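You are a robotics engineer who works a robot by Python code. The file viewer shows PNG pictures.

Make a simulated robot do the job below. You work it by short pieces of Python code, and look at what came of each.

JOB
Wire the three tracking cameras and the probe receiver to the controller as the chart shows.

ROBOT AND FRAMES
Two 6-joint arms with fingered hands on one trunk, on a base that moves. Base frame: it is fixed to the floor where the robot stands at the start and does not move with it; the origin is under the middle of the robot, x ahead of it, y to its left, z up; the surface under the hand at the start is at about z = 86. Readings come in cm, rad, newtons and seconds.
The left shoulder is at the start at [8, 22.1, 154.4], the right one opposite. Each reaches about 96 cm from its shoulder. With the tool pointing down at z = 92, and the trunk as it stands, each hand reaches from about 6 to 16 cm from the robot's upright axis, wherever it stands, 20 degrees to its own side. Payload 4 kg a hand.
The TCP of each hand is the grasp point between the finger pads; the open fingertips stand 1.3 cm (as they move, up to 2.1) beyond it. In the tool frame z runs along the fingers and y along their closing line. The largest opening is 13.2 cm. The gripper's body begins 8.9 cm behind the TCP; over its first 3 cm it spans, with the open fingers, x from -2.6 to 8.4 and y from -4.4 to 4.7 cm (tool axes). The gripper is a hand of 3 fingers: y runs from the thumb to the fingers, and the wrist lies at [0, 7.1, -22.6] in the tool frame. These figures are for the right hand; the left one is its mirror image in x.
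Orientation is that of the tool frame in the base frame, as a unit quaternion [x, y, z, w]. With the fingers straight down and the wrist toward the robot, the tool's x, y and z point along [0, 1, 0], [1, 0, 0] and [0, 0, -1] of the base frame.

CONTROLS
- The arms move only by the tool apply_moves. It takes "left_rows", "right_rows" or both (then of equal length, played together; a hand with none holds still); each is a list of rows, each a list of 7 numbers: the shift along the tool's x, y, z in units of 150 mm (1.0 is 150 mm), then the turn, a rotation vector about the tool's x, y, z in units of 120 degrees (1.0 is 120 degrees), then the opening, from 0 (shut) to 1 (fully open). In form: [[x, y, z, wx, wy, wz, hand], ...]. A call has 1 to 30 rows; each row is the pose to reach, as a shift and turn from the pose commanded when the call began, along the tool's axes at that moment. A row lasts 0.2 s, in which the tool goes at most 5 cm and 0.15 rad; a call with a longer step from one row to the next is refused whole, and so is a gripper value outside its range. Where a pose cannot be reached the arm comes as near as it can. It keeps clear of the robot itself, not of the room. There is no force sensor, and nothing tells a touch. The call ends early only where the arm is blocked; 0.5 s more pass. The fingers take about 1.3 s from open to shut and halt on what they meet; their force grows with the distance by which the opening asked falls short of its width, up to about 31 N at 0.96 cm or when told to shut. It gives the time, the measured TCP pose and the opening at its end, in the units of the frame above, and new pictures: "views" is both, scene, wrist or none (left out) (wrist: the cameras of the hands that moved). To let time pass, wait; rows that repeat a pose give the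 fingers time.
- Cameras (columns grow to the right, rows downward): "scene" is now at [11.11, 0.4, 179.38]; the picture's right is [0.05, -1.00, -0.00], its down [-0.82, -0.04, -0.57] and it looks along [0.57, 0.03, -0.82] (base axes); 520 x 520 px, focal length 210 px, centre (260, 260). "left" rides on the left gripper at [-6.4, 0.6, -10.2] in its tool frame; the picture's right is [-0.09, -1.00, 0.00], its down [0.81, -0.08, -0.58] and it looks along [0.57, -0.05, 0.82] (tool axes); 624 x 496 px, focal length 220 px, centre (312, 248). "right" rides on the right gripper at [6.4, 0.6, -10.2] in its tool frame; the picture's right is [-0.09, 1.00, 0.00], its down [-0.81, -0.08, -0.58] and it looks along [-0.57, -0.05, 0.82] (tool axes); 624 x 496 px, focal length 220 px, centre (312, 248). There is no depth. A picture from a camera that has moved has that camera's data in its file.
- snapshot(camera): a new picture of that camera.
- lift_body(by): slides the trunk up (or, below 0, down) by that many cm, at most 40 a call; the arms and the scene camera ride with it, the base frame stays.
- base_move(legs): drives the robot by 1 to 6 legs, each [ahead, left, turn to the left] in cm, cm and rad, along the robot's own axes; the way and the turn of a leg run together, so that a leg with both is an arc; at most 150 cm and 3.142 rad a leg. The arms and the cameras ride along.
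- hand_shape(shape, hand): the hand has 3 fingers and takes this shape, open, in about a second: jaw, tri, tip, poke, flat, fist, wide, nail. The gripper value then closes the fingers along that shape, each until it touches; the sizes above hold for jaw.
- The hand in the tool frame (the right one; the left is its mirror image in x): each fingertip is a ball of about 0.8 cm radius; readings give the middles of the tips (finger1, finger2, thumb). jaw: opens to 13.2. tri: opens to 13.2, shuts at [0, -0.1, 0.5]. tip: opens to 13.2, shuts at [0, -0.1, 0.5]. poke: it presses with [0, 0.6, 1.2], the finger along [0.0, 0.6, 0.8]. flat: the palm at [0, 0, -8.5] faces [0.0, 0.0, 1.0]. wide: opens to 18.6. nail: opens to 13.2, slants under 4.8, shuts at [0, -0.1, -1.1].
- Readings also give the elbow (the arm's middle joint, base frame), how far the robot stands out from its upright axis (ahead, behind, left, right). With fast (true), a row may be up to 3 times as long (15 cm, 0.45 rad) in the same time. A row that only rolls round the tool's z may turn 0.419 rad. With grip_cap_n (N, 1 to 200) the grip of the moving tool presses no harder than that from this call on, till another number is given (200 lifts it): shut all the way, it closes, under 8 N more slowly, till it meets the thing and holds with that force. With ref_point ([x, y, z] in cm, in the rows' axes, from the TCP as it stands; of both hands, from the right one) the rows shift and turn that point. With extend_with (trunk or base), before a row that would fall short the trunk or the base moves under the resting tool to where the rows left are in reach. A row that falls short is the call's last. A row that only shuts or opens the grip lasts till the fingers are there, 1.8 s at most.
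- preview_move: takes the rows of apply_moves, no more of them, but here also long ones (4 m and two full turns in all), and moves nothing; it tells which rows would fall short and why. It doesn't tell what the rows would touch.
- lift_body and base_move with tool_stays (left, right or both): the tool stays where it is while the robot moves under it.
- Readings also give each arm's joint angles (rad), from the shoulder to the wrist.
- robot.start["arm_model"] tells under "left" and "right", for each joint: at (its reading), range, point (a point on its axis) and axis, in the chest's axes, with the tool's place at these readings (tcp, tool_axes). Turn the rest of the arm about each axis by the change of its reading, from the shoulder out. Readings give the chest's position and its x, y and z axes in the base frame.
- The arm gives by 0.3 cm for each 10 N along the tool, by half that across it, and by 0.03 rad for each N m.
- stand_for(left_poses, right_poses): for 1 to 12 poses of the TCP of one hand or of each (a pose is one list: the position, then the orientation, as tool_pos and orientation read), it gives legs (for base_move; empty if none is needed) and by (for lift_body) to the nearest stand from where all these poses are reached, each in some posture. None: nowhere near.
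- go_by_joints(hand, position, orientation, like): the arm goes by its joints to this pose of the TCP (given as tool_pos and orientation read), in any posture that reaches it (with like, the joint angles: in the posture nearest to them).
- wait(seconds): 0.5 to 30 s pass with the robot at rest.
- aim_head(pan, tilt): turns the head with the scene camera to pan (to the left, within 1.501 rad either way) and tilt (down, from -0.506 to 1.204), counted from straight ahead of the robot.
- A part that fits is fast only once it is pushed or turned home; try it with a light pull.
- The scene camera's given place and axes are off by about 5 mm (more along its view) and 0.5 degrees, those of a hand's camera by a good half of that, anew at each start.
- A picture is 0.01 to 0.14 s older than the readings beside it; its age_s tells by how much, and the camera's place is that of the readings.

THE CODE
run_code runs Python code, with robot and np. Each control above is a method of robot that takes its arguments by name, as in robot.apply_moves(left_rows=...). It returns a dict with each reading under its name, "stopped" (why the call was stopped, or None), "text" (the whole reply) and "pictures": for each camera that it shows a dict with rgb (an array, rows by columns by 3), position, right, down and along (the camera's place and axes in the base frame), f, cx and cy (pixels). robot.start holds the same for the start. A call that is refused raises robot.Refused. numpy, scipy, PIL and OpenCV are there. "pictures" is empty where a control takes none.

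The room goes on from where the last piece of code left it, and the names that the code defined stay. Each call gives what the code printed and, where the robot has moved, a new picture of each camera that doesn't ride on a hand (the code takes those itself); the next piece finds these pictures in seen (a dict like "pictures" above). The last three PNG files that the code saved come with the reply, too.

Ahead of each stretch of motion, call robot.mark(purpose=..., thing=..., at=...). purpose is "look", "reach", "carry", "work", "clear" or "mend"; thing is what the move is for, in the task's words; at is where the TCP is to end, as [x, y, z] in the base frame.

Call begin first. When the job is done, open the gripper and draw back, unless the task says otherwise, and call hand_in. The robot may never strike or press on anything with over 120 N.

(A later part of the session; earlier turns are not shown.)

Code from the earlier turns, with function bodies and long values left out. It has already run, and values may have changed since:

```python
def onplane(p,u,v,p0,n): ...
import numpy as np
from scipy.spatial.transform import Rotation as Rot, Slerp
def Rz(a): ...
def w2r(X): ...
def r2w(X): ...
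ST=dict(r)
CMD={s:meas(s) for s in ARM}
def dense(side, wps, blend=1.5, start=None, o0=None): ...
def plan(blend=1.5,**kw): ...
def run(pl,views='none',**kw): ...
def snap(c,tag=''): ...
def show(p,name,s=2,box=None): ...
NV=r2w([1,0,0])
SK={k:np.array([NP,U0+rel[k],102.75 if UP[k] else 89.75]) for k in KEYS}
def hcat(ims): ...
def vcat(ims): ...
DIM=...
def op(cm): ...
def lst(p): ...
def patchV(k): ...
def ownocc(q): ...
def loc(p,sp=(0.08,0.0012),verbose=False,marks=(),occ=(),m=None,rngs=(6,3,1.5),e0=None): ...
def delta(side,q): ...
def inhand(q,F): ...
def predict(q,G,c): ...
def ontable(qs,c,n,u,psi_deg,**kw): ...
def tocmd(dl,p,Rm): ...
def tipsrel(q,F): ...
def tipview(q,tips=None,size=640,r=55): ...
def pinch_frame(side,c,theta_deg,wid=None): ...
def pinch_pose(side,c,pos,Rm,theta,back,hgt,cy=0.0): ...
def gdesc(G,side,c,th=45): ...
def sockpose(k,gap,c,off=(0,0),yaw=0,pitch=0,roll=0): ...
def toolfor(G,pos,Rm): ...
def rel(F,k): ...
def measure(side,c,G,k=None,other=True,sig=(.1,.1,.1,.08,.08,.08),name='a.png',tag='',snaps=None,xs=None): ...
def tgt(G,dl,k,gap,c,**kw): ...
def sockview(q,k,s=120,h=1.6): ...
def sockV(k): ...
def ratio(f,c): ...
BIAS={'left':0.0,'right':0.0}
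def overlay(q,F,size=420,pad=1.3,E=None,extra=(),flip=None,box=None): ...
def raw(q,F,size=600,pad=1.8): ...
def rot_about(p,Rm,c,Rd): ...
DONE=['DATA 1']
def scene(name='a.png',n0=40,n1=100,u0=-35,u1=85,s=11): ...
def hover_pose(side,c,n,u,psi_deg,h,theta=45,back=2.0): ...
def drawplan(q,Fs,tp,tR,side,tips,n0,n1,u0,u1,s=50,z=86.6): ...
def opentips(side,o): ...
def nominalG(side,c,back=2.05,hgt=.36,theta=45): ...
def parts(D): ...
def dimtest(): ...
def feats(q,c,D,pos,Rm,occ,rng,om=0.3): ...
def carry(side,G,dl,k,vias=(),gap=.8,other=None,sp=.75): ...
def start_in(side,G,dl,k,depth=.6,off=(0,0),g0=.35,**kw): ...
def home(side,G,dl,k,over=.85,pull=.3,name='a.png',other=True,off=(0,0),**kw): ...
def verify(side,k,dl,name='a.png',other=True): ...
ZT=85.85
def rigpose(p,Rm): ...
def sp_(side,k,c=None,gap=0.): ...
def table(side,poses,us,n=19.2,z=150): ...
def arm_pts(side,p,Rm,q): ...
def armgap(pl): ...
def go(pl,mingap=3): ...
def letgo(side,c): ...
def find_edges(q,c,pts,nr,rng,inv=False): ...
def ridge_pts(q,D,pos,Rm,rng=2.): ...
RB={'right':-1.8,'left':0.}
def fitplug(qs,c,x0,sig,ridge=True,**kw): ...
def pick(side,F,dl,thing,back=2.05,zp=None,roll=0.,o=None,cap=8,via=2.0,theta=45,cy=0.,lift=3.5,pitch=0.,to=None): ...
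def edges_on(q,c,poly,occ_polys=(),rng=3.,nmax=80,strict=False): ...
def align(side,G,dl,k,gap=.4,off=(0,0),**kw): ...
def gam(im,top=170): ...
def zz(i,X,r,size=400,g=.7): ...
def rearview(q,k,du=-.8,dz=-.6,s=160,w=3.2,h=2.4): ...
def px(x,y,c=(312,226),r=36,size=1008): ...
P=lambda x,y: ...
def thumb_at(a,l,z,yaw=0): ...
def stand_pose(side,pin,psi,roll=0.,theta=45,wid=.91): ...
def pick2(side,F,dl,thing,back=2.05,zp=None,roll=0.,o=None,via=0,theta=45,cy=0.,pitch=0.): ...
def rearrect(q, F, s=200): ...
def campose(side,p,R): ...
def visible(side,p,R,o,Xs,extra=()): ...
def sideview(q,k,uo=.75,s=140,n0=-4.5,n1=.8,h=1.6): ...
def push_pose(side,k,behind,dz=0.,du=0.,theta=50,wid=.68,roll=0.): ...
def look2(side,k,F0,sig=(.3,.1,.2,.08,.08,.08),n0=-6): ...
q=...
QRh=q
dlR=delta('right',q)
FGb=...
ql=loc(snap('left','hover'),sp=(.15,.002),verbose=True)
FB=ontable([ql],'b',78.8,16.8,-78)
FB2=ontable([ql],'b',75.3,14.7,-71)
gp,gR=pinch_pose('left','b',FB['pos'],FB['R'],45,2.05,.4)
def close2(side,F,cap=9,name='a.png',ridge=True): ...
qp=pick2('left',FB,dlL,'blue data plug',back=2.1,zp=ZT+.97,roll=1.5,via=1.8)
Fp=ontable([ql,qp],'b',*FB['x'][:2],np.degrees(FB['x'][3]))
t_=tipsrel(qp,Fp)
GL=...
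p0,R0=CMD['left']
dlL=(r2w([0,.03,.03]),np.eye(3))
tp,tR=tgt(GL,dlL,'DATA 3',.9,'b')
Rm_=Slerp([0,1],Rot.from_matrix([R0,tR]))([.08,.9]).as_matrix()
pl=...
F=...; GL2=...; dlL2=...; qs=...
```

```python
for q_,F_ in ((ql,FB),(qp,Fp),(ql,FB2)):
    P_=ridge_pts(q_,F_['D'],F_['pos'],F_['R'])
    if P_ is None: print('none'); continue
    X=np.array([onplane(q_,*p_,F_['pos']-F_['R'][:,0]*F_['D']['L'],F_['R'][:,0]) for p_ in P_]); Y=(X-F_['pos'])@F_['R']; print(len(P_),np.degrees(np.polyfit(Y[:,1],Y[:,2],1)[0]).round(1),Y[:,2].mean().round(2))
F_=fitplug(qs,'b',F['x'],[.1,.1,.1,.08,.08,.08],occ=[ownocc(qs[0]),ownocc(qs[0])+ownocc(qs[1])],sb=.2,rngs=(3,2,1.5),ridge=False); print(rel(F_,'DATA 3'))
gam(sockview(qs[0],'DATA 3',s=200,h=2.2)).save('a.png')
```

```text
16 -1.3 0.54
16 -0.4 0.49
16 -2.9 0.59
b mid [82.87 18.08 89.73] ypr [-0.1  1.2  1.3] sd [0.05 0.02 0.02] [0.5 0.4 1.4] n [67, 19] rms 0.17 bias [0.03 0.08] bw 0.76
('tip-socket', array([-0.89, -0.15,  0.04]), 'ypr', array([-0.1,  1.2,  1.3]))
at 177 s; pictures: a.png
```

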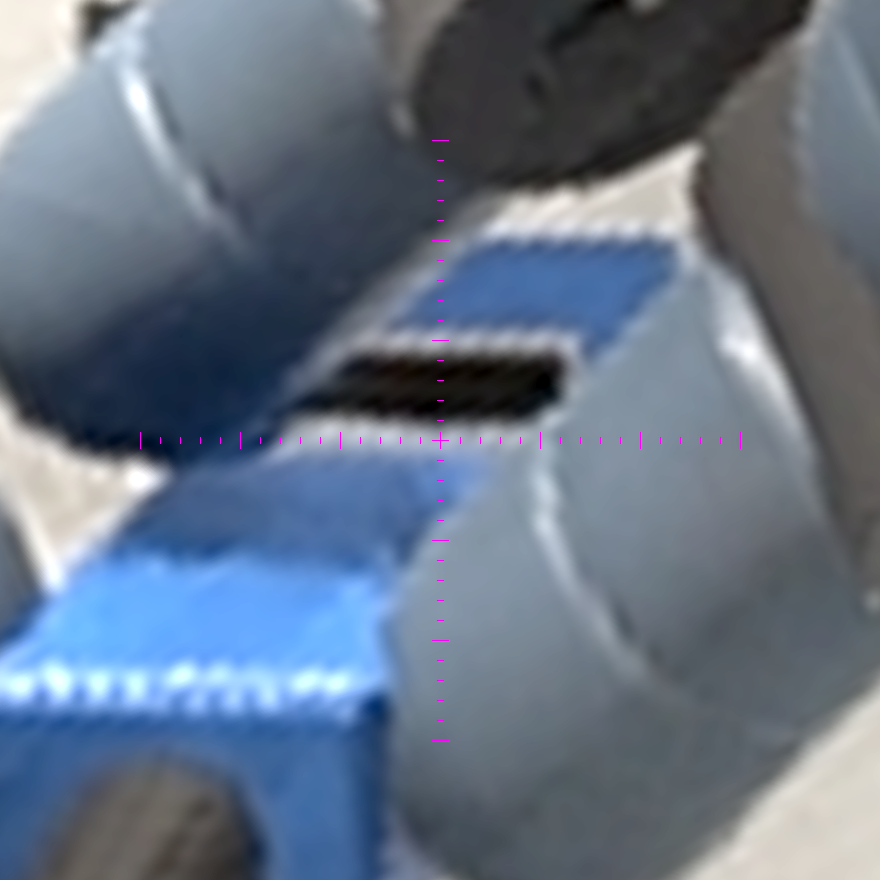

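```python
RB['left']=-.5; GL=GL2; dlL=dlL2
start_in('left',GL,dlL,'DATA 3',depth=.65)
F,GL2,d_,qs=measure('left','b',GL,'DATA 3',other=True,sig=(.2,.1,.1,.08,.08,.08))
print('lag',w2r(d_[0]-dlL[0]).round(2)); sideview(qs[1],'DATA 3',uo=.72).save('b.png')
```

```text
left t 178.5 rig [83.41 18.61 91.16] err [-0.18 -0.06  0.13] rot [-0.03 -0.04 -0.27] open 0.68
loc left 116 7 pts 259 e [ 0.05  0.04 -0.1 ] [-0.03 -0.   -0.  ] sd [0.004 0.006 0.013] bias 0.15 rms 0.17
loc right 117 5 pts 159 e [0.02 0.11 0.11] [0.07 0.15 0.17] sd [0.027 0.016 0.028] bias -0.05 rms 0.21
b mid [84.1  18.25 89.76] ypr [-1.6  1.4 -0.5] sd [0.06 0.03 0.03] [0.7 0.4 0.7] n [65, 16] rms 0.17 bias [0.13 0.07] bw 0.76
tip-socket [ 0.33 -0.05  0.08] ypr [-1.6  1.4 -0.5]
front face from pinch [ 1.88 -0.11 -0.23] yaw,pitch,roll [-2.3  3.8  2.8]
true-cmd [-0.12 -0.06 -0.  ] [ 0.16 -0.13 -0.06] tips [[-1.23, 1.23, 0.45], [1.19, 0.22, 0.19], [0.03, -1.26, 0.36]]
lag [-0.2  -0.03  0.02]
at 178 s; pictures: scene, a.png, b.png
```

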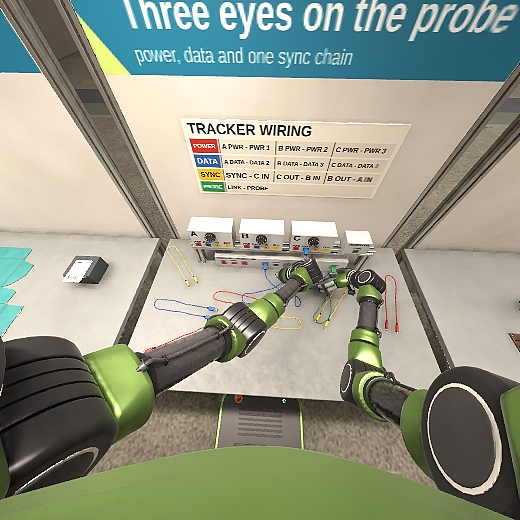

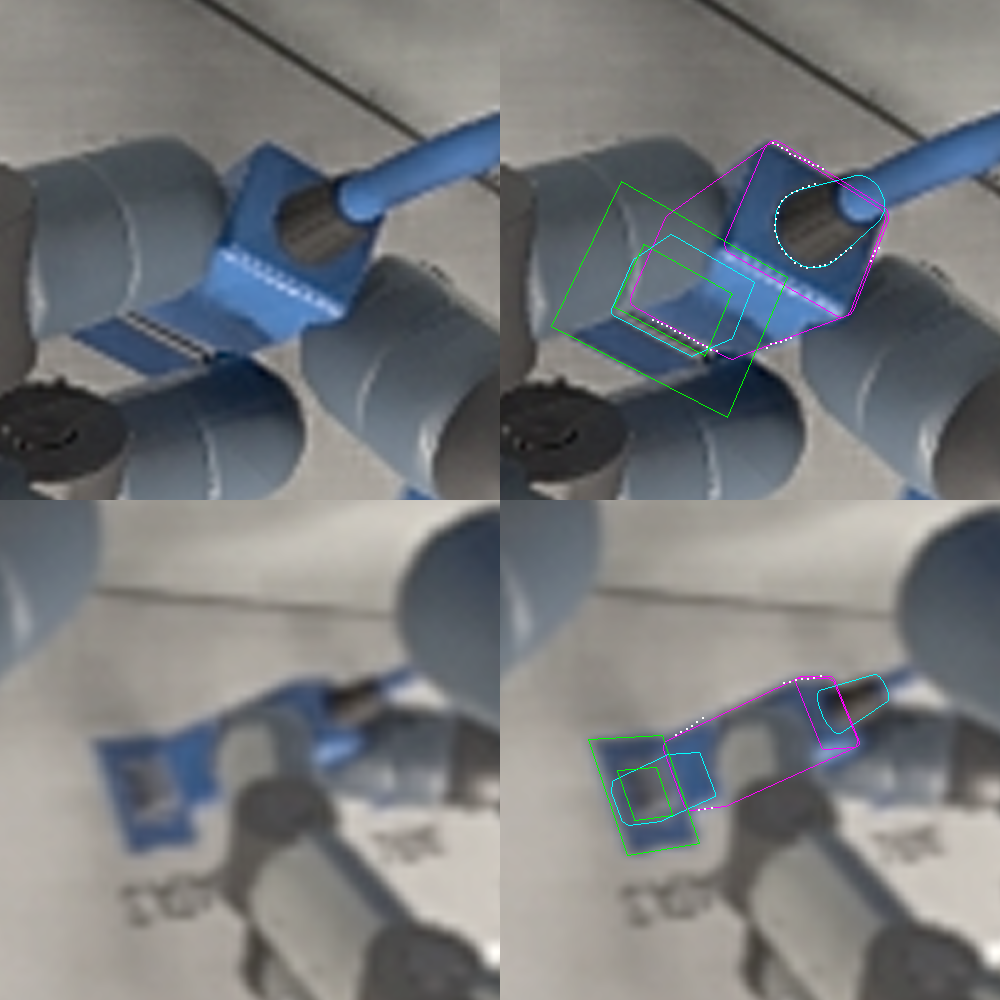

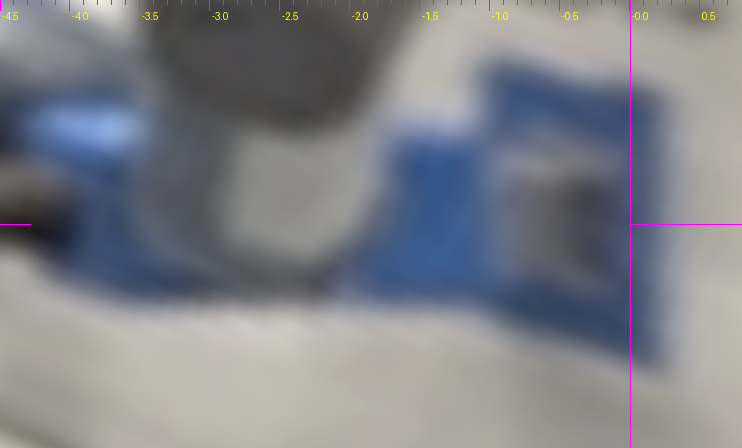

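```python
def push(side,d,cap=None,du=0,dz=0,k='',step=.35,hold=1):
    p0,R0=CMD[side]; n=max(1,int(np.ceil(abs(d)/step))); robot.mark(purpose='work',thing='plug in '+k+(': press home' if d>0 else ': light pull'),at=lst(p0+r2w([d,du,dz])))
    return run({side:[(p0+r2w([d*i/n,du*min(1,2*i/n),dz*min(1,2*i/n)]),R0,0.) for i in list(range(1,n+1))+[n]*hold]},**({'grip_cap_n':cap} if cap else {}))
push('left',1.29-.65+.85,cap=14,k='DATA 3')
F['x'][0]+=.9
F,qs=look2('left','DATA 3',F,sig=(.3,.06,.06,.05,.05,.05),n0=-4.5)
```

```text
left t 180.1 rig [84.47 18.62 91.01] err [-0.61 -0.05 -0.02] rot [ 0.09  0.28 -0.23] open 0.64
b mid [85.13 18.22 89.68] ypr [-2.5  0.5 -2.4] sd [0.04 0.04 0.03] [1.3 1.  0.8] n [42, 21] rms 0.36 bias [0.21 0.07] bw 0.77
('tip-socket', array([ 1.36, -0.12, -0.05]), 'ypr', array([-2.5,  0.5, -2.4])) [[-1.8, -1.19, 0.38], [-1.08, 1.03, 1.83], [-1.95, 1.43, 0.38]] true-cmd [-0.53 -0.08 -0.11] [[-1.14, 1.12, 0.46], [1.24, -0.17, 0.01], [-0.01, -1.25, 0.31]]
at 180 s; pictures: scene, a.png, b.png
```

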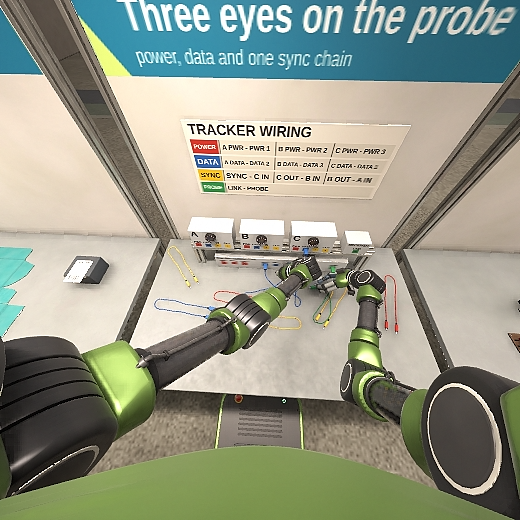

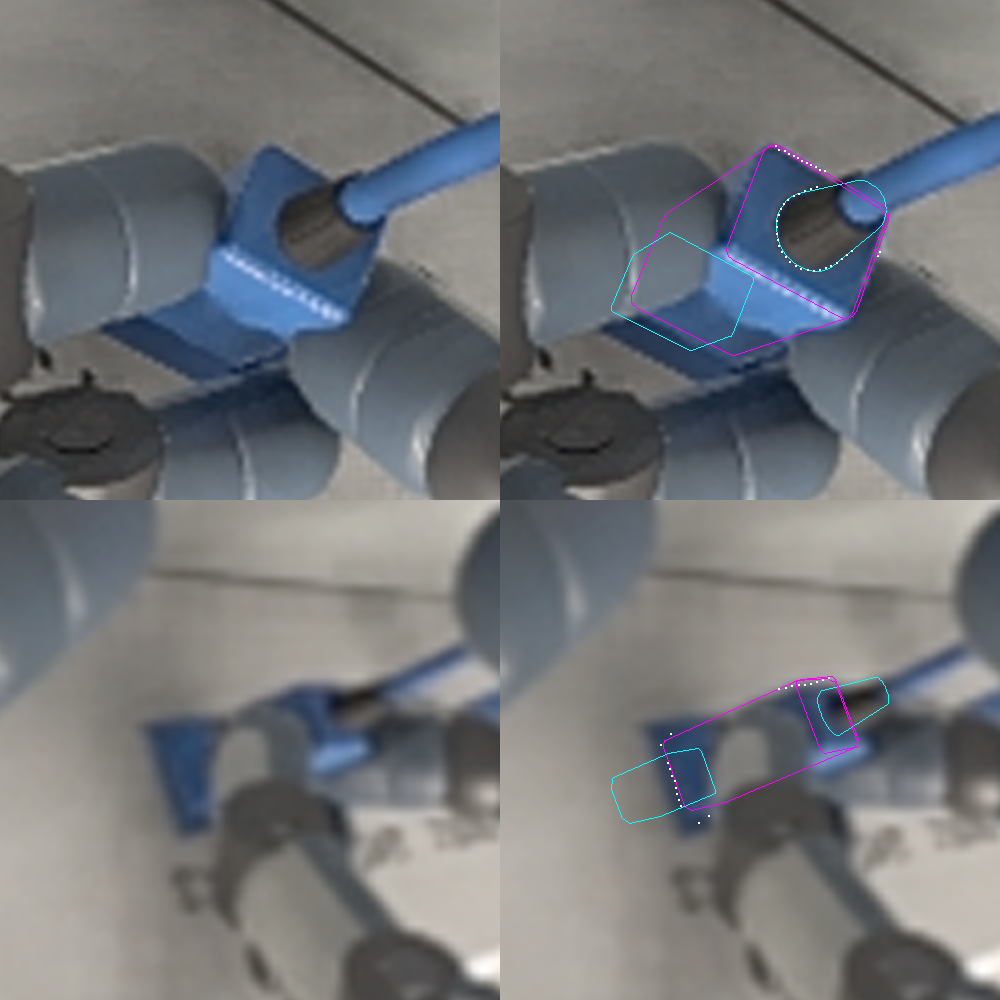

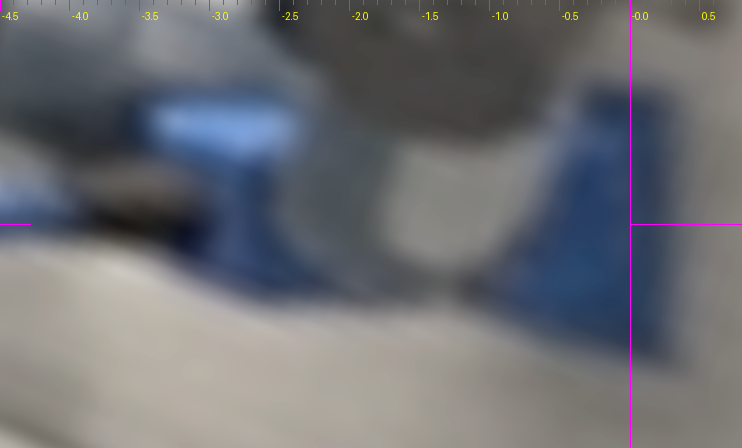

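```python
push('left',-.9,k='DATA 3',step=.45,hold=0)
F,qs=look2('left','DATA 3',F,sig=(.2,.06,.06,.05,.05,.05),n0=-4.5)
qsn=scene('c.png',n0=50,n1=90,u0=-25,u1=55,s=15)
```

```text
left t 181.9 rig [84.29 18.67 90.99] err [ 0.12  0.   -0.04] rot [-0.04 -0.27 -0.01] open 0.59
b mid [85.04 18.24 89.69] ypr [-0.4 -1.4 -1.8] sd [0.07 0.03 0.03] [1.3 1.1 0.8] n [44, 14] rms 0.53 bias [0.1  0.08] bw 0.77
('tip-socket', array([ 1.27, -0.  , -0.13]), 'ypr', array([-0.4, -1.4, -1.8])) [[-1.96, -1.36, 0.38], [-1.05, 0.72, 1.76], [-2.07, 1.34, 0.51]] true-cmd [ 0.1  -0.04 -0.02] [[-1.23, 1.3, 0.57], [1.15, 0.16, 0.26], [0.0, -1.11, 0.26]]
at 182 s; pictures: scene, a.png, b.png, c.png
```

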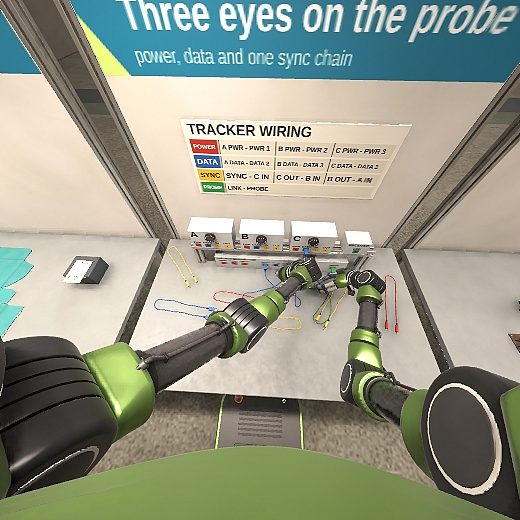

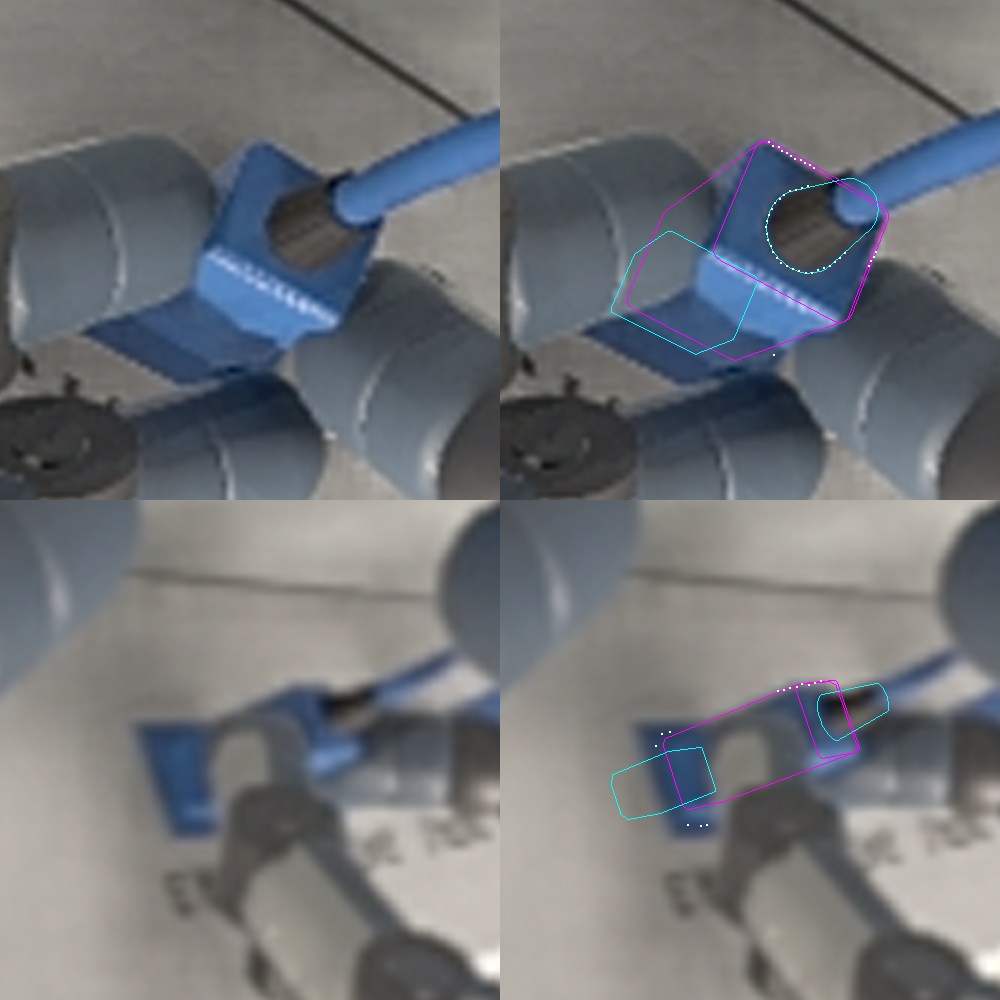

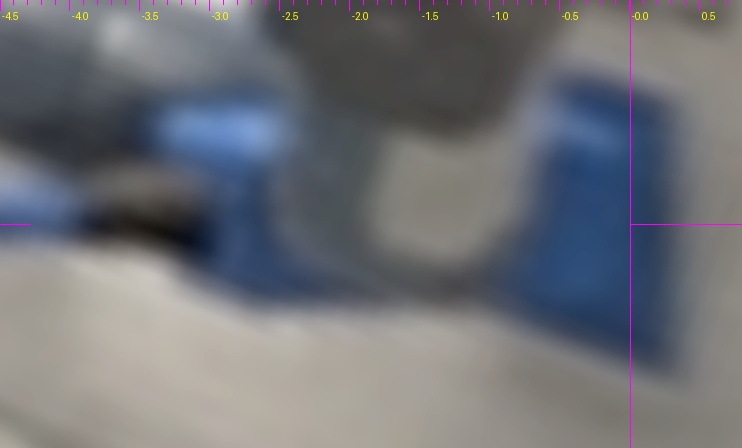

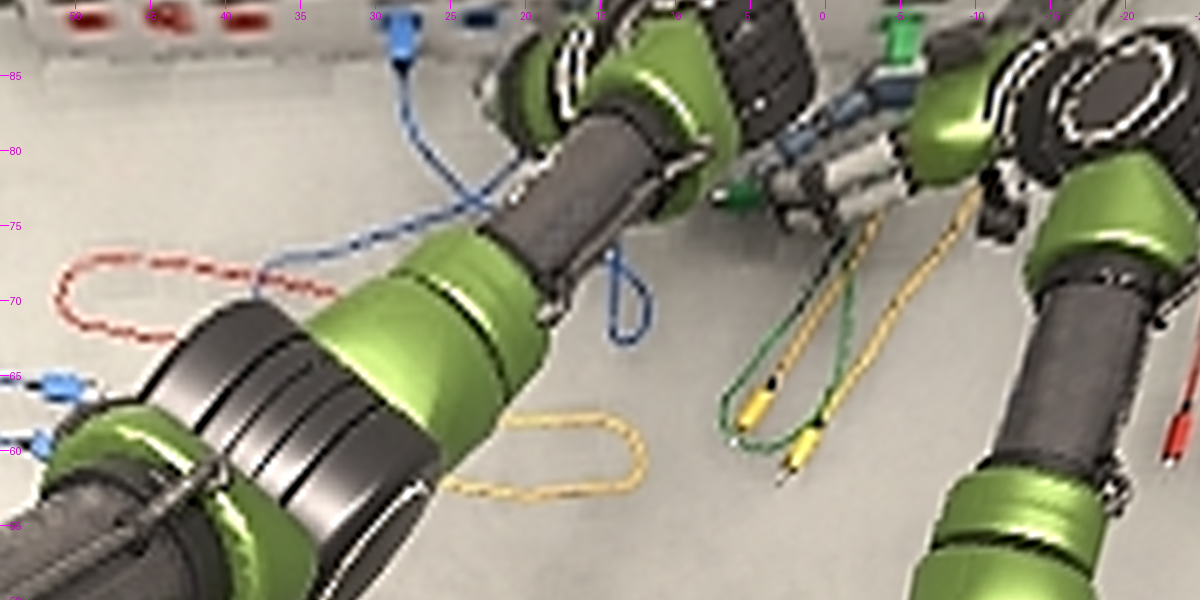

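```python
DONE.append('DATA 3')
p0,R0=CMD['left']; p0=p0-NV*.25
run({'left':[(p0,R0,0.),(p0,R0,op(1.65))]})
hp,hR=tocmd(dlL,*hover_pose('left','r',68.1,24.7,-100,3.0)); Rm_=Slerp([0,1],Rot.from_matrix([R0,hR]))([.1,.75]).as_matrix()
wl=[(p0+r2w([-.3,0,.15]),R0,op(1.8),.45),(p0+r2w([-2.5,0,2.5]),R0,op(2.1),.5),(r2w([77,20,96]),Rm_[0],op(2.),.9),(hp+r2w([1,1,3.5]),Rm_[1],op(1.8)),(hp,hR,op(1.8),.6)]
pin=FGb['pos']-FGb['R'][:,0]*2.1; pin[2]=ZT+1.03
gp,gR=tocmd(dlR,*stand_pose('right',pin,np.radians(86),roll=1.))
pr,Rr=CMD['right']; wr=[(pr+[0,0,-.3],Rr,op(2.1),.012),(gp+[0,0,1.5],gR,op(1.8),.12),(gp,gR,op(1.8),.1)]
robot.mark(purpose='reach',thing='red power plug (left hand), other green plug (right hand)',at=lst(hp))
pl=plan(left=wl,right=wr); print([np.round(d[3],1) for d in (dense('left',wl),dense('right',wr))])
if go(pl,3) is not None:
    qp=loc(snap('right','pre'),sp=(.15,.002),verbose=True); ql=loc(snap('left','hover'),sp=(.15,.002),verbose=True)
    Fp=fitplug([QRh,qp],'g',FGb['x'],[.2,.2,.03,.1,.03,.15],occ=[ownocc(QRh),ownocc(qp)],ridge=False,sb=.1); print(tipsrel(qp,Fp).round(2).tolist())
    hcat([raw(qp,Fp,500,pad=1.8),overlay(qp,Fp,500,pad=1.8,E=Fp['E'][1])]).save('a.png'); show(ql,'b.png',2)
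```

```text
left t 183.3 rig [83.89 18.72 91.06] err [-0.04  0.05  0.03] rot [ 0.1  -0.23 -0.08] open 1.44
[np.float64(18.2), np.float64(16.1)]
left rows 19 min margin [1.13 1.05 0.74 2.17 0.31 0.59] max step 0.23 end q [-0.25 -0.01  0.    1.59  0.34 -0.92 -2.41]
right rows 19 min margin [1.54 1.29 1.15 2.27 1.   0.15] max step 0.02 end q [ 0.3   0.16  0.    1.3   0.54 -0.94 -2.77]
arm gap 8.3
left t 188.5 rig [68.48 25.53 90.59] err [0.06 0.06 0.02] rot [0.15 0.11 0.03] open 1.73
right t 188.5 rig [77.34  4.65 87.94] err [ 0.24 -0.11  0.25] rot [ 0.38 -0.19 -0.13] open 1.91
loc right 123 7 pts 239 e [-0.02  0.07 -0.01] [-0.04  0.05  0.04] sd [0.019 0.012 0.012] bias -0.1 rms 0.19
loc left 124 6 pts 212 e [ 0.17  0.07 -0.22] [-0.02 -0.11  0.03] sd [0.031 0.012 0.027] bias 0.02 rms 0.11
g mid [76.88  5.45 86.66] ypr [99.2 -0.3 99.9] sd [0.01 0.03 0.01] [0.3 0.2 0.9] n [135, 99] rms 0.27 bias [-0.1   0.14] bw 0.73
[[-1.38, 0.3, -1.56], [-0.3, 2.12, -0.32], [-2.83, 0.5, 1.91]]
at 189 s; pictures: scene, a.png, b.png
```

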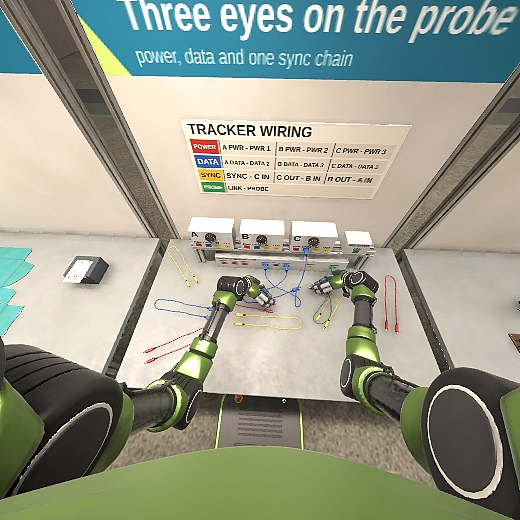

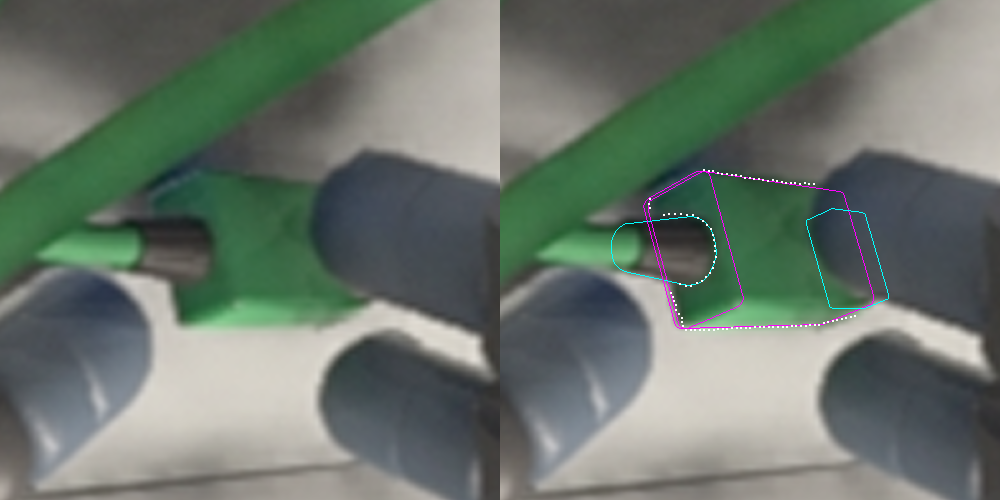

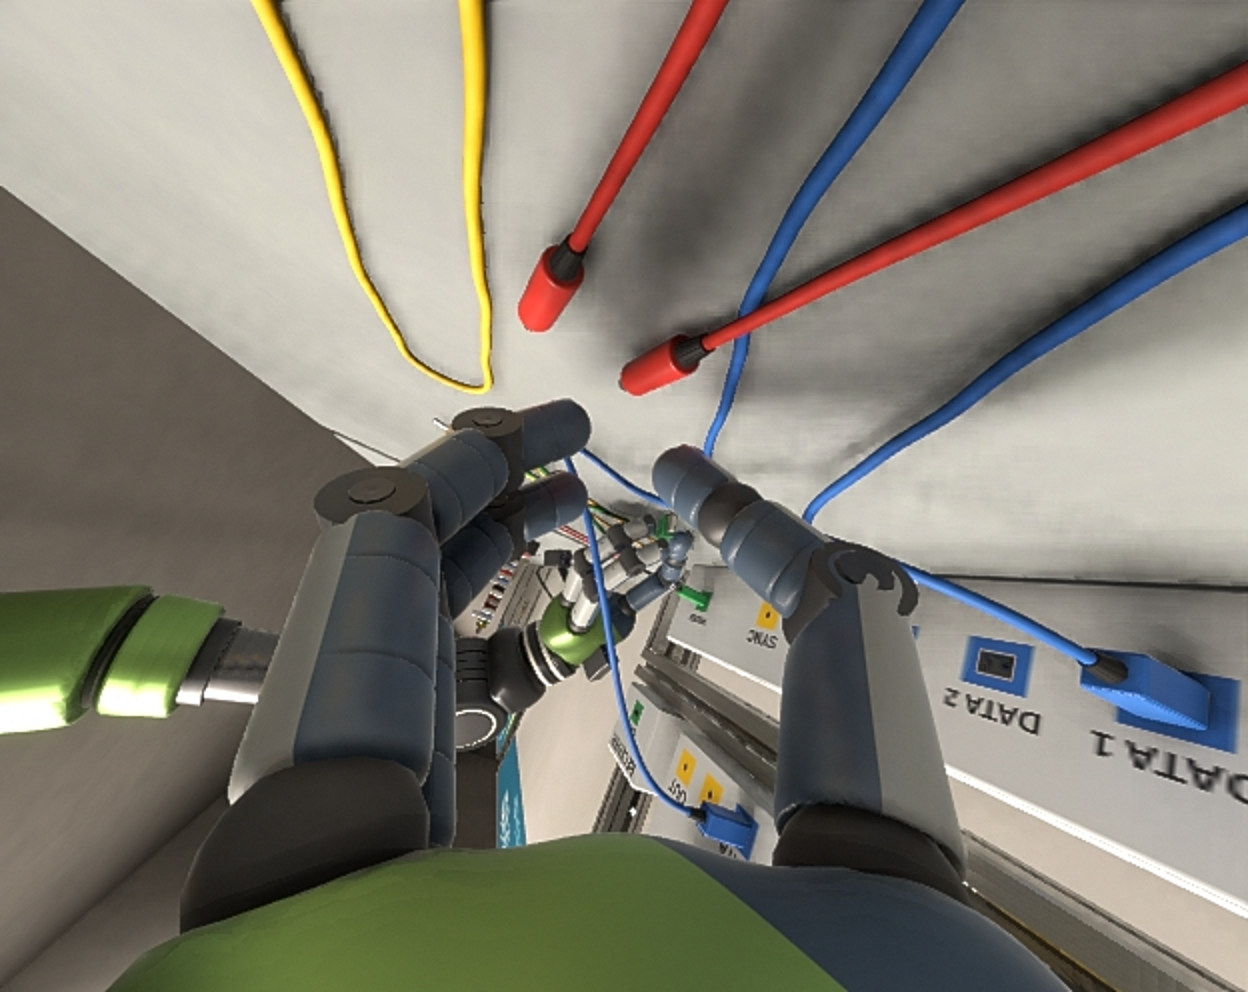

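```python
pin=Fp['pos']-Fp['R'][:,0]*2.0; pin[2]=ZT+1.0; d_=delta('right',qp)
gp,gR=tocmd(d_,*stand_pose('right',pin,np.radians(90),roll=1.)); print(w2r(gp-CMD['right'][0]).round(2))
robot.mark(purpose='reach',thing='other green plug',at=lst(gp))
run({'right':[(gp,gR,op(1.6))]})
Fc,G,qc=close2('right',Fp,cap=12,ridge=False)
Mw,_=pinch_frame('right','g',45,wid=.93)
for r_ in (0,180):
    table('right',[toolfor(G,*sockpose('LINK',g_,'g',roll=np.radians(r_))) for g_ in (4,0)],[27.2])
```

```text
[-0.18  0.05 -0.17]
right t 189.4 rig [77.07  4.69 87.94] err [ 0.15 -0.13  0.41] rot [ 0.03 -0.21 -0.13] open 1.47
right t 190.4 rig [77.13  4.59 87.97] err [ 0.21 -0.23  0.44] rot [ 0.13 -0.21  0.04] open 0.28
g mid [76.74  5.32 86.6 ] ypr [98.8 -0.5 97.8] sd [0.03 0.07 0.03] [1.1 0.8 4.6] n [60] rms 0.25 bias [-0.1   0.08] bw 0.74
[[1.17, 1.18, 0.6], [-1.17, 1.2, 0.67], [-0.04, -1.21, 0.49]] tips rel plug [[-1.66, 0.22, -1.2], [-0.43, 1.83, -0.03], [-2.21, 0.47, 1.41]]
front face from pinch [ 1.91  0.56 -0.43] yaw,pitch,roll [13.9 -1.4 94.4]
right 19.2 27.2 150 ['0.10[-2.4 -1.9 -0.1|0.6]', 'far']
right 19.2 27.2 150 ['0.13[0.7 -1.9 -1.0|1.2]', '0.21[0.7 -1.8 -1.0|1.1]']
at 190 s; pictures: scene, a.png
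```

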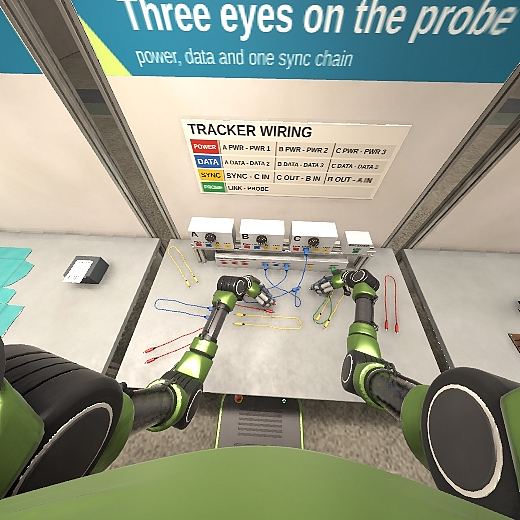

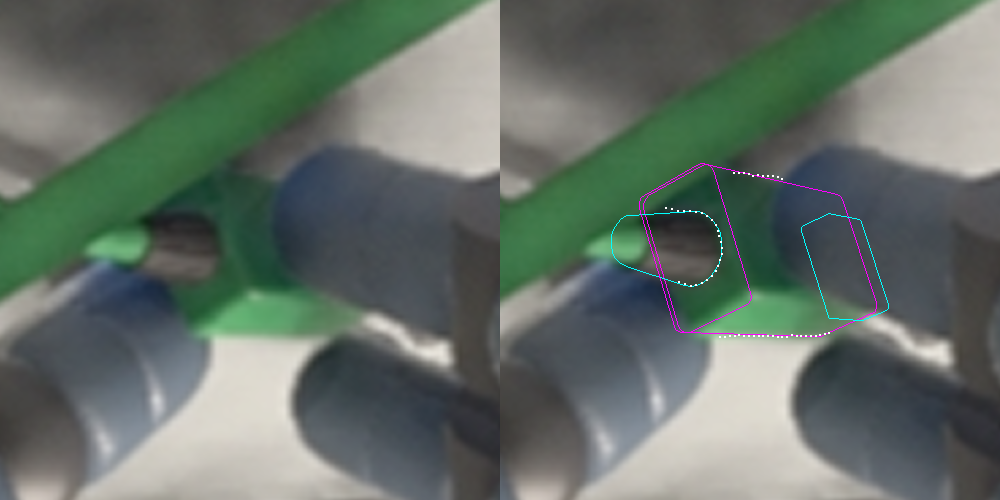

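```python
gp,gR=CMD['right']
robot.mark(purpose='carry',thing='green plug to LINK',at=lst(r2w(SK['LINK']+[-4,0,0])))
p1,R1=rot_about(gp,gR,gp,Rz(np.radians(-8)))
run({'right':[(gp+[0,0,.2],gR,0.),(gp+[0,0,.4],gR,0.)]+[(gp+r2w([-.15*z,0,z]),Slerp([0,1],Rot.from_matrix([gR,R1]))(z/4.).as_matrix(),0.) for z in (1.,2.,3.2,4.)]})
q=loc(snap('right'),sp=(.15,.002),verbose=True); x0=predict(q,G,'g')
F=fitplug([q],'g',x0,[.15,.15,.15,.15,.15,.15],occ=[ownocc(q)],ridge=False,sb=.1,rngs=(7,4,2,1.5)); G=inhand(q,F); print(gdesc(G,'right','g'),tipsrel(q,F).round(2).tolist(),q['st']['right_fingertips'])
hcat([raw(q,F,500,pad=1.8),overlay(q,F,500,pad=1.8,E=F['E'][0])]).save('a.png'); show(q,'b.png',2)
```

```text
right t 192.2 rig [76.52  4.82 91.64] err [ 0.21 -0.    0.11] rot [ 0.01 -0.   -0.08] open 0.26
loc right 126 6 pts 152 e [-0.15  0.19  0.03] [-0.03 -0.06  0.02] sd [0.018 0.017 0.02 ] bias -0.12 rms 0.18
g mid [76.22  5.59 90.3 ] ypr [87.4  0.6 89.3] sd [0.04 0.08 0.03] [0.7 0.5 1.7] n [72] rms 0.17 bias [-0.1  -0.02] bw 0.76
('front face from pinch', array([ 1.99,  0.49, -0.34]), 'yaw,pitch,roll', array([10.5,  0.1, 85.6])) [[-1.86, 0.43, -1.07], [-1.01, 1.71, 0.82], [-2.17, 0.37, 1.26]] [[1.13, 1.11, 0.5], [-1.2, 0.4, 0.37], [0.01, -0.96, 0.36]]
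at 192 s; pictures: scene, a.png, b.png
```

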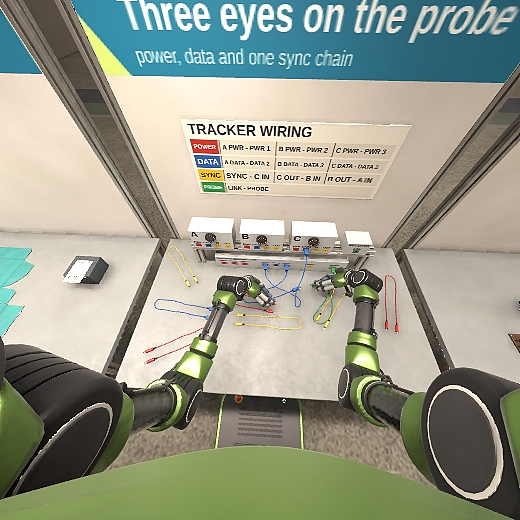

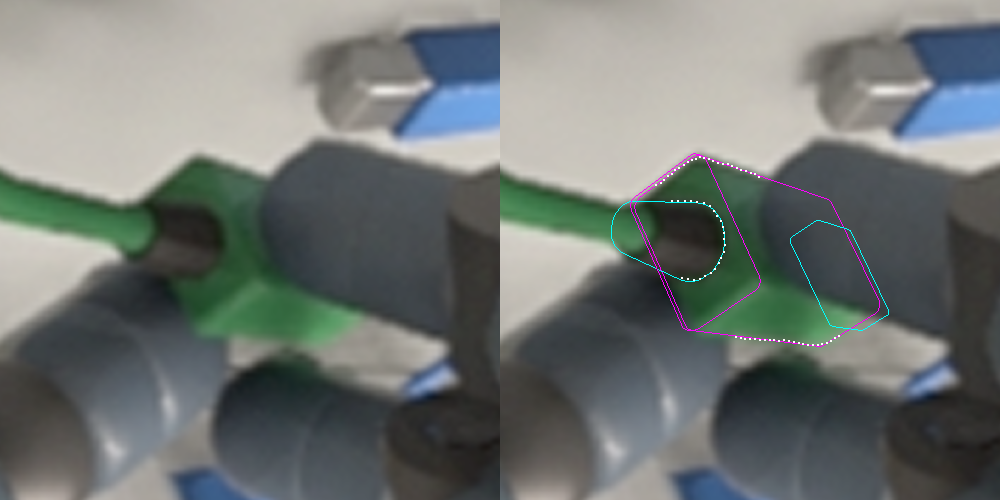

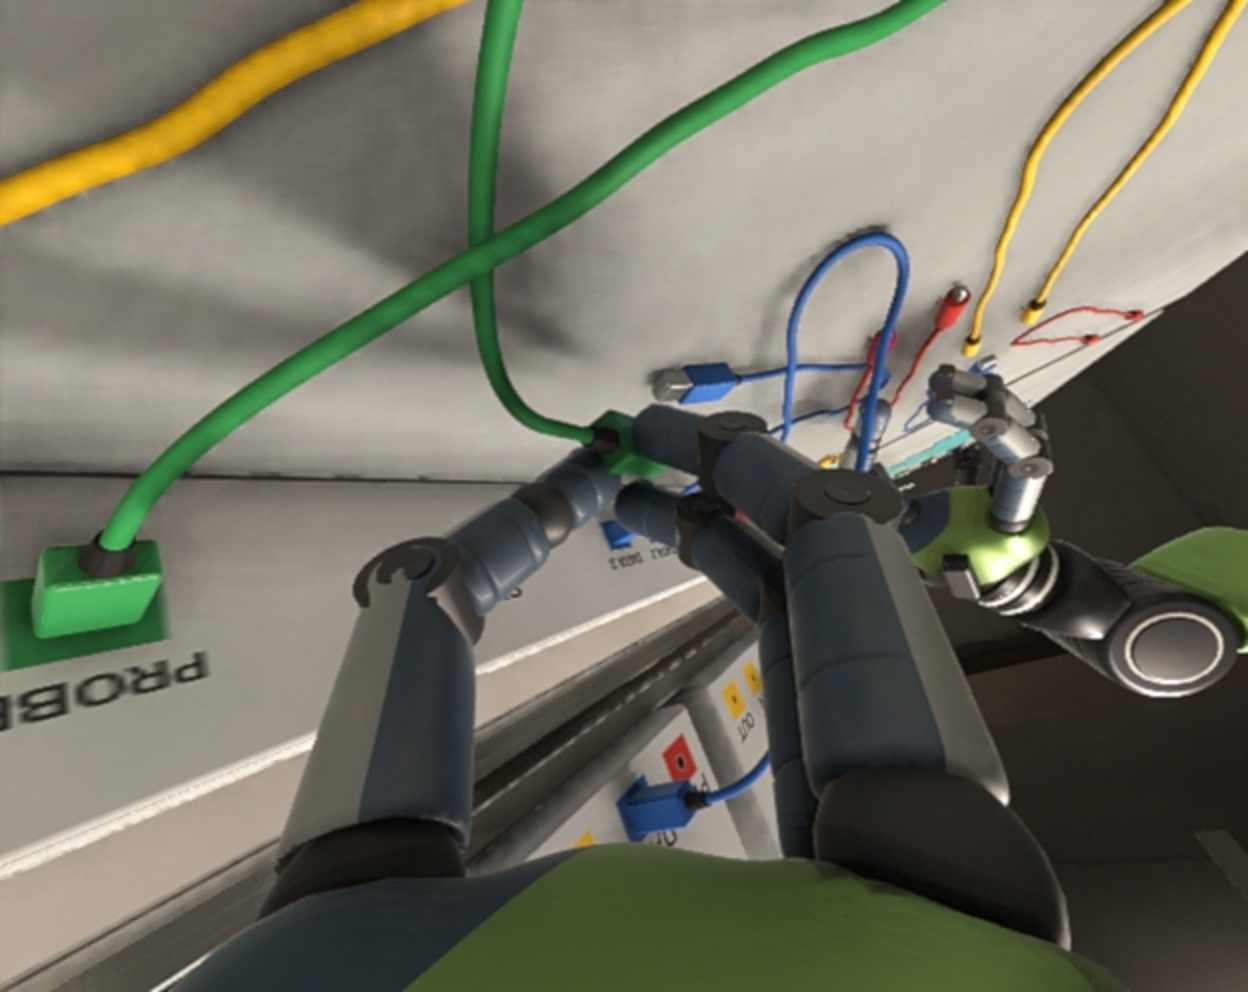

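```python
dl=delta('right',q); dl=(r2w([.2,0,.08]),dl[1]); p0,R0=CMD['right']; RL=np.pi
tp,tR=tgt(G,dl,'LINK',.9,'g',roll=RL); Rm_=Slerp([0,1],Rot.from_matrix([R0,tR]))([.3,.8]).as_matrix()
robot.mark(purpose='carry',thing='green plug to LINK',at=lst(tp))
pl=plan(right=[(r2w([74,1,99]),Rm_[0],0.,.8),(r2w([76,-9,103.5]),Rm_[1],0.,.9),(tp-NV*2.5,tR,0.,.7),(tp,tR,0.,.25)])
def measure2(side,c,G,k,other=True,sig=(.12,.15,.15,.1,.1,.1),ridge=False,name='a.png',rngs=(6,3,2,1.5)):
    o='left' if side=='right' else 'right'; q=loc(snap(side),sp=(.15,.002),verbose=True); oc=ownocc(q); qs=[q]; occ=[oc]
    if other: q2=loc(snap(o),sp=(.15,.002),verbose=True,occ=oc); qs.append(q2); occ.append(oc+ownocc(q2))
    sig=list(sig); x0=predict(q,G,c)
    if not DIM[c]['box']: sig[5]=1e-4
    F=fitplug(qs,c,x0,sig,occ=occ,sb=.2,rngs=rngs,ridge=ridge); G2=inhand(q,F); d=delta(side,q)
    if k: print(*rel(F,k))
    print(*gdesc(G2,side,c),'tips rel',tipsrel(q,F).round(2).tolist()); print('true-cmd',w2r(d[0]).round(2),np.degrees(w2r(Rot.from_matrix(d[1]).as_rotvec())).round(2),'tips',q['st'][side+'_fingertips'])
    ex=[sockV(k),patchV(k)] if k else []
    vcat([hcat([raw(q_,F,500),overlay(q_,F,500,pad=1.8,E=E,extra=ex)]) for q_,E in zip(qs,F['E'])]).save(name); return F,G2,d,qs
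if go(pl,3) is not None:
    F,G2,dl2,qs=measure2('right','g',G,'LINK'); show(qs[0],'b.png',2)
```

```text
right rows 23 min margin [1.16 1.26 0.87 2.02 0.15 0.41] max step 0.09 end q [ 0.68  0.52  0.    0.91  0.85 -1.79 -1.14]
arm gap 18.3
right t 198.0 rig [ 82.52 -10.94 102.36] err [0.32 0.09 0.09] rot [-0.03  0.01 -0.2 ] open 0.0
loc right 127 11 pts 344 e [ 0.26  0.09 -0.14] [ 0.13 -0.02  0.26] sd [0.016 0.011 0.015] bias -0.14 rms 0.27
loc left 128 6 pts 203 e [ 0.07  0.08 -0.17] [ 0.01 -0.07 -0.01] sd [0.03  0.013 0.026] bias 0.04 rms 0.12
g mid [ 83.29  -9.97 102.5 ] ypr [  -2.7   -1.4 -183.4] sd [0.04 0.02 0.02] [0.5 0.6 1.3] n [74, 12] rms 0.17 bias [ 0.03 -0.04] bw 0.74
tip-socket [-0.87 -0.3  -0.31] ypr [  -2.7   -1.4 -183.4]
front face from pinch [ 1.95  0.46 -0.26] yaw,pitch,roll [ 9.3  3.  82.2] tips rel [[-1.74, 0.4, -1.07], [-0.99, 1.67, 1.02], [-2.08, 0.31, 1.31]]
true-cmd [ 0.28 -0.18 -0.19] [0.11 0.01 0.01] tips [[1.17, 1.15, 0.63], [-1.21, 0.28, 0.26], [0.01, -0.96, 0.36]]
at 198 s; pictures: scene, a.png, b.png
```

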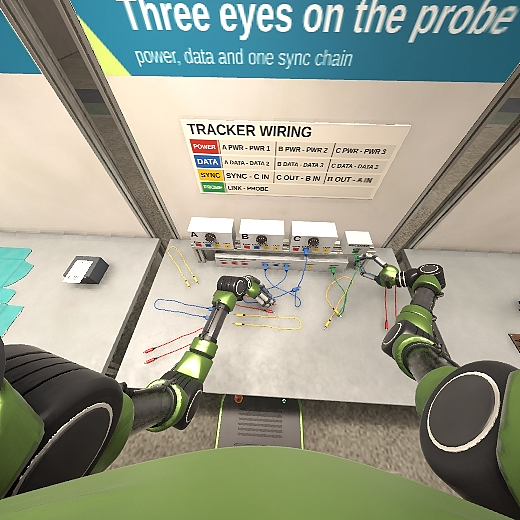

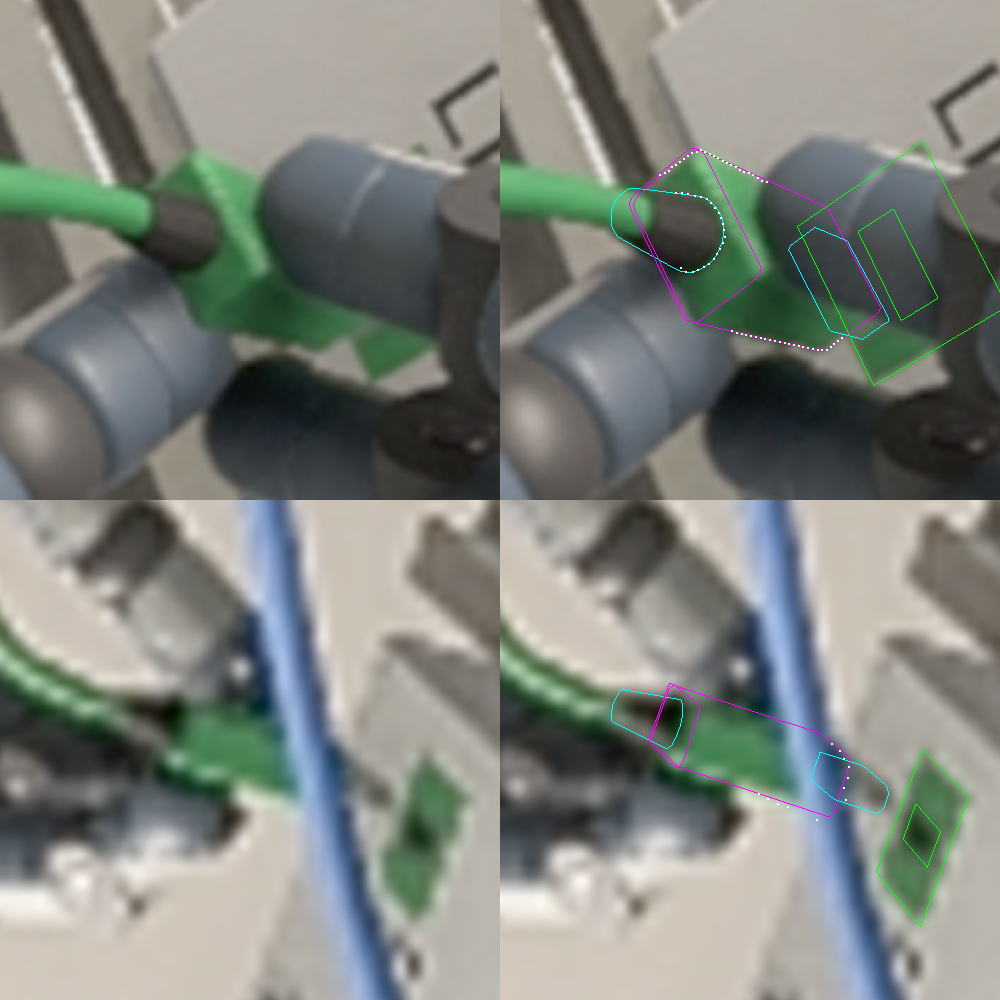

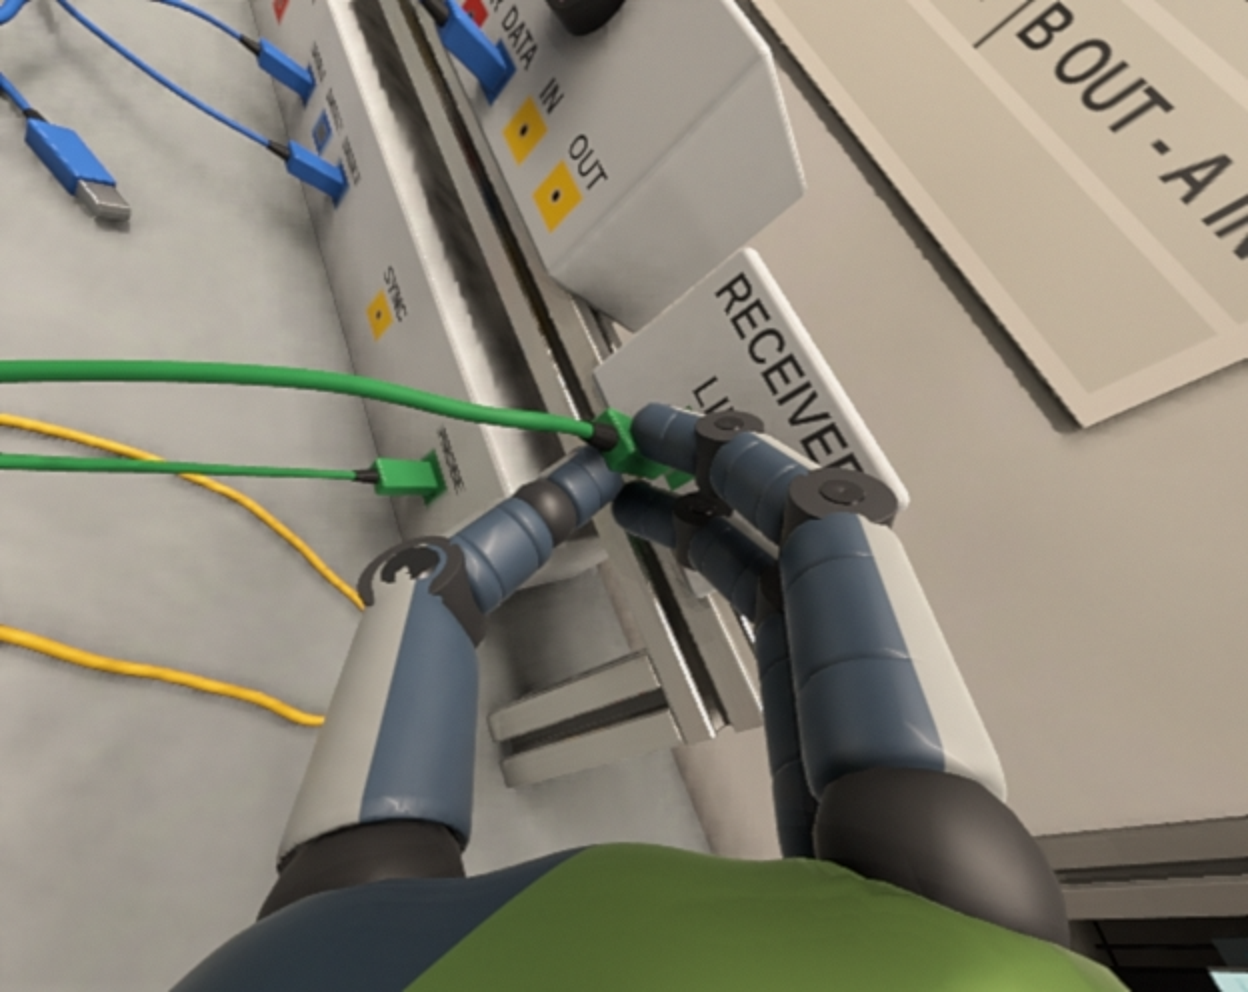

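```python
G=G2; dl=dl2; Q127=qs
robot.mark(purpose='carry',thing='green plug to LINK',at=lst(tgt(G,dl,'LINK',.45,'g',roll=RL)[0]))
a_=tgt(G,dl,'LINK',.85,'g',roll=RL); b_=tgt(G,dl,'LINK',.45,'g',roll=RL)
run({'right':[(*a_,0.),(*b_,0.)]})
F,G2,dl2,qs=measure2('right','g',G,'LINK',sig=(.08,.1,.1,.06,.06,.06)); sideview(qs[1],'LINK').save('b.png'); gam(sockview(qs[0],'LINK',s=150,h=2.6)).save('c.png')
```

```text
right t 199.2 rig [ 82.89 -10.92 102.34] err [ 0.21 -0.07 -0.09] rot [ 0.08 -0.03  0.18] open 0.0
loc right 129 11 pts 338 e [0.18 0.   0.03] [-0.03 -0.09  0.09] sd [0.017 0.012 0.017] bias -0.13 rms 0.25
loc left 130 6 pts 207 e [ 0.08  0.07 -0.18] [ 0.   -0.1  -0.02] sd [0.03  0.013 0.028] bias 0.02 rms 0.13
g mid [ 83.69  -9.76 102.7 ] ypr [   0.3   -0.2 -179.8] sd [0.04 0.03 0.02] [1.  0.9 1.6] n [66, 15] rms 0.2 bias [ 0.01 -0.02] bw 0.74
tip-socket [-0.46  0.03 -0.06] ypr [   0.3   -0.2 -179.8]
front face from pinch [ 1.98  0.44 -0.27] yaw,pitch,roll [ 9.   2.9 82.4] tips rel [[-1.77, 0.4, -1.09], [-1.01, 1.69, 1.0], [-2.1, 0.33, 1.3]]
true-cmd [ 0.25 -0.17 -0.23] [ 0.12 -0.03  0.15] tips [[1.17, 1.15, 0.63], [-1.21, 0.28, 0.26], [0.01, -0.96, 0.36]]
at 199 s; pictures: scene, a.png, b.png, c.png
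```

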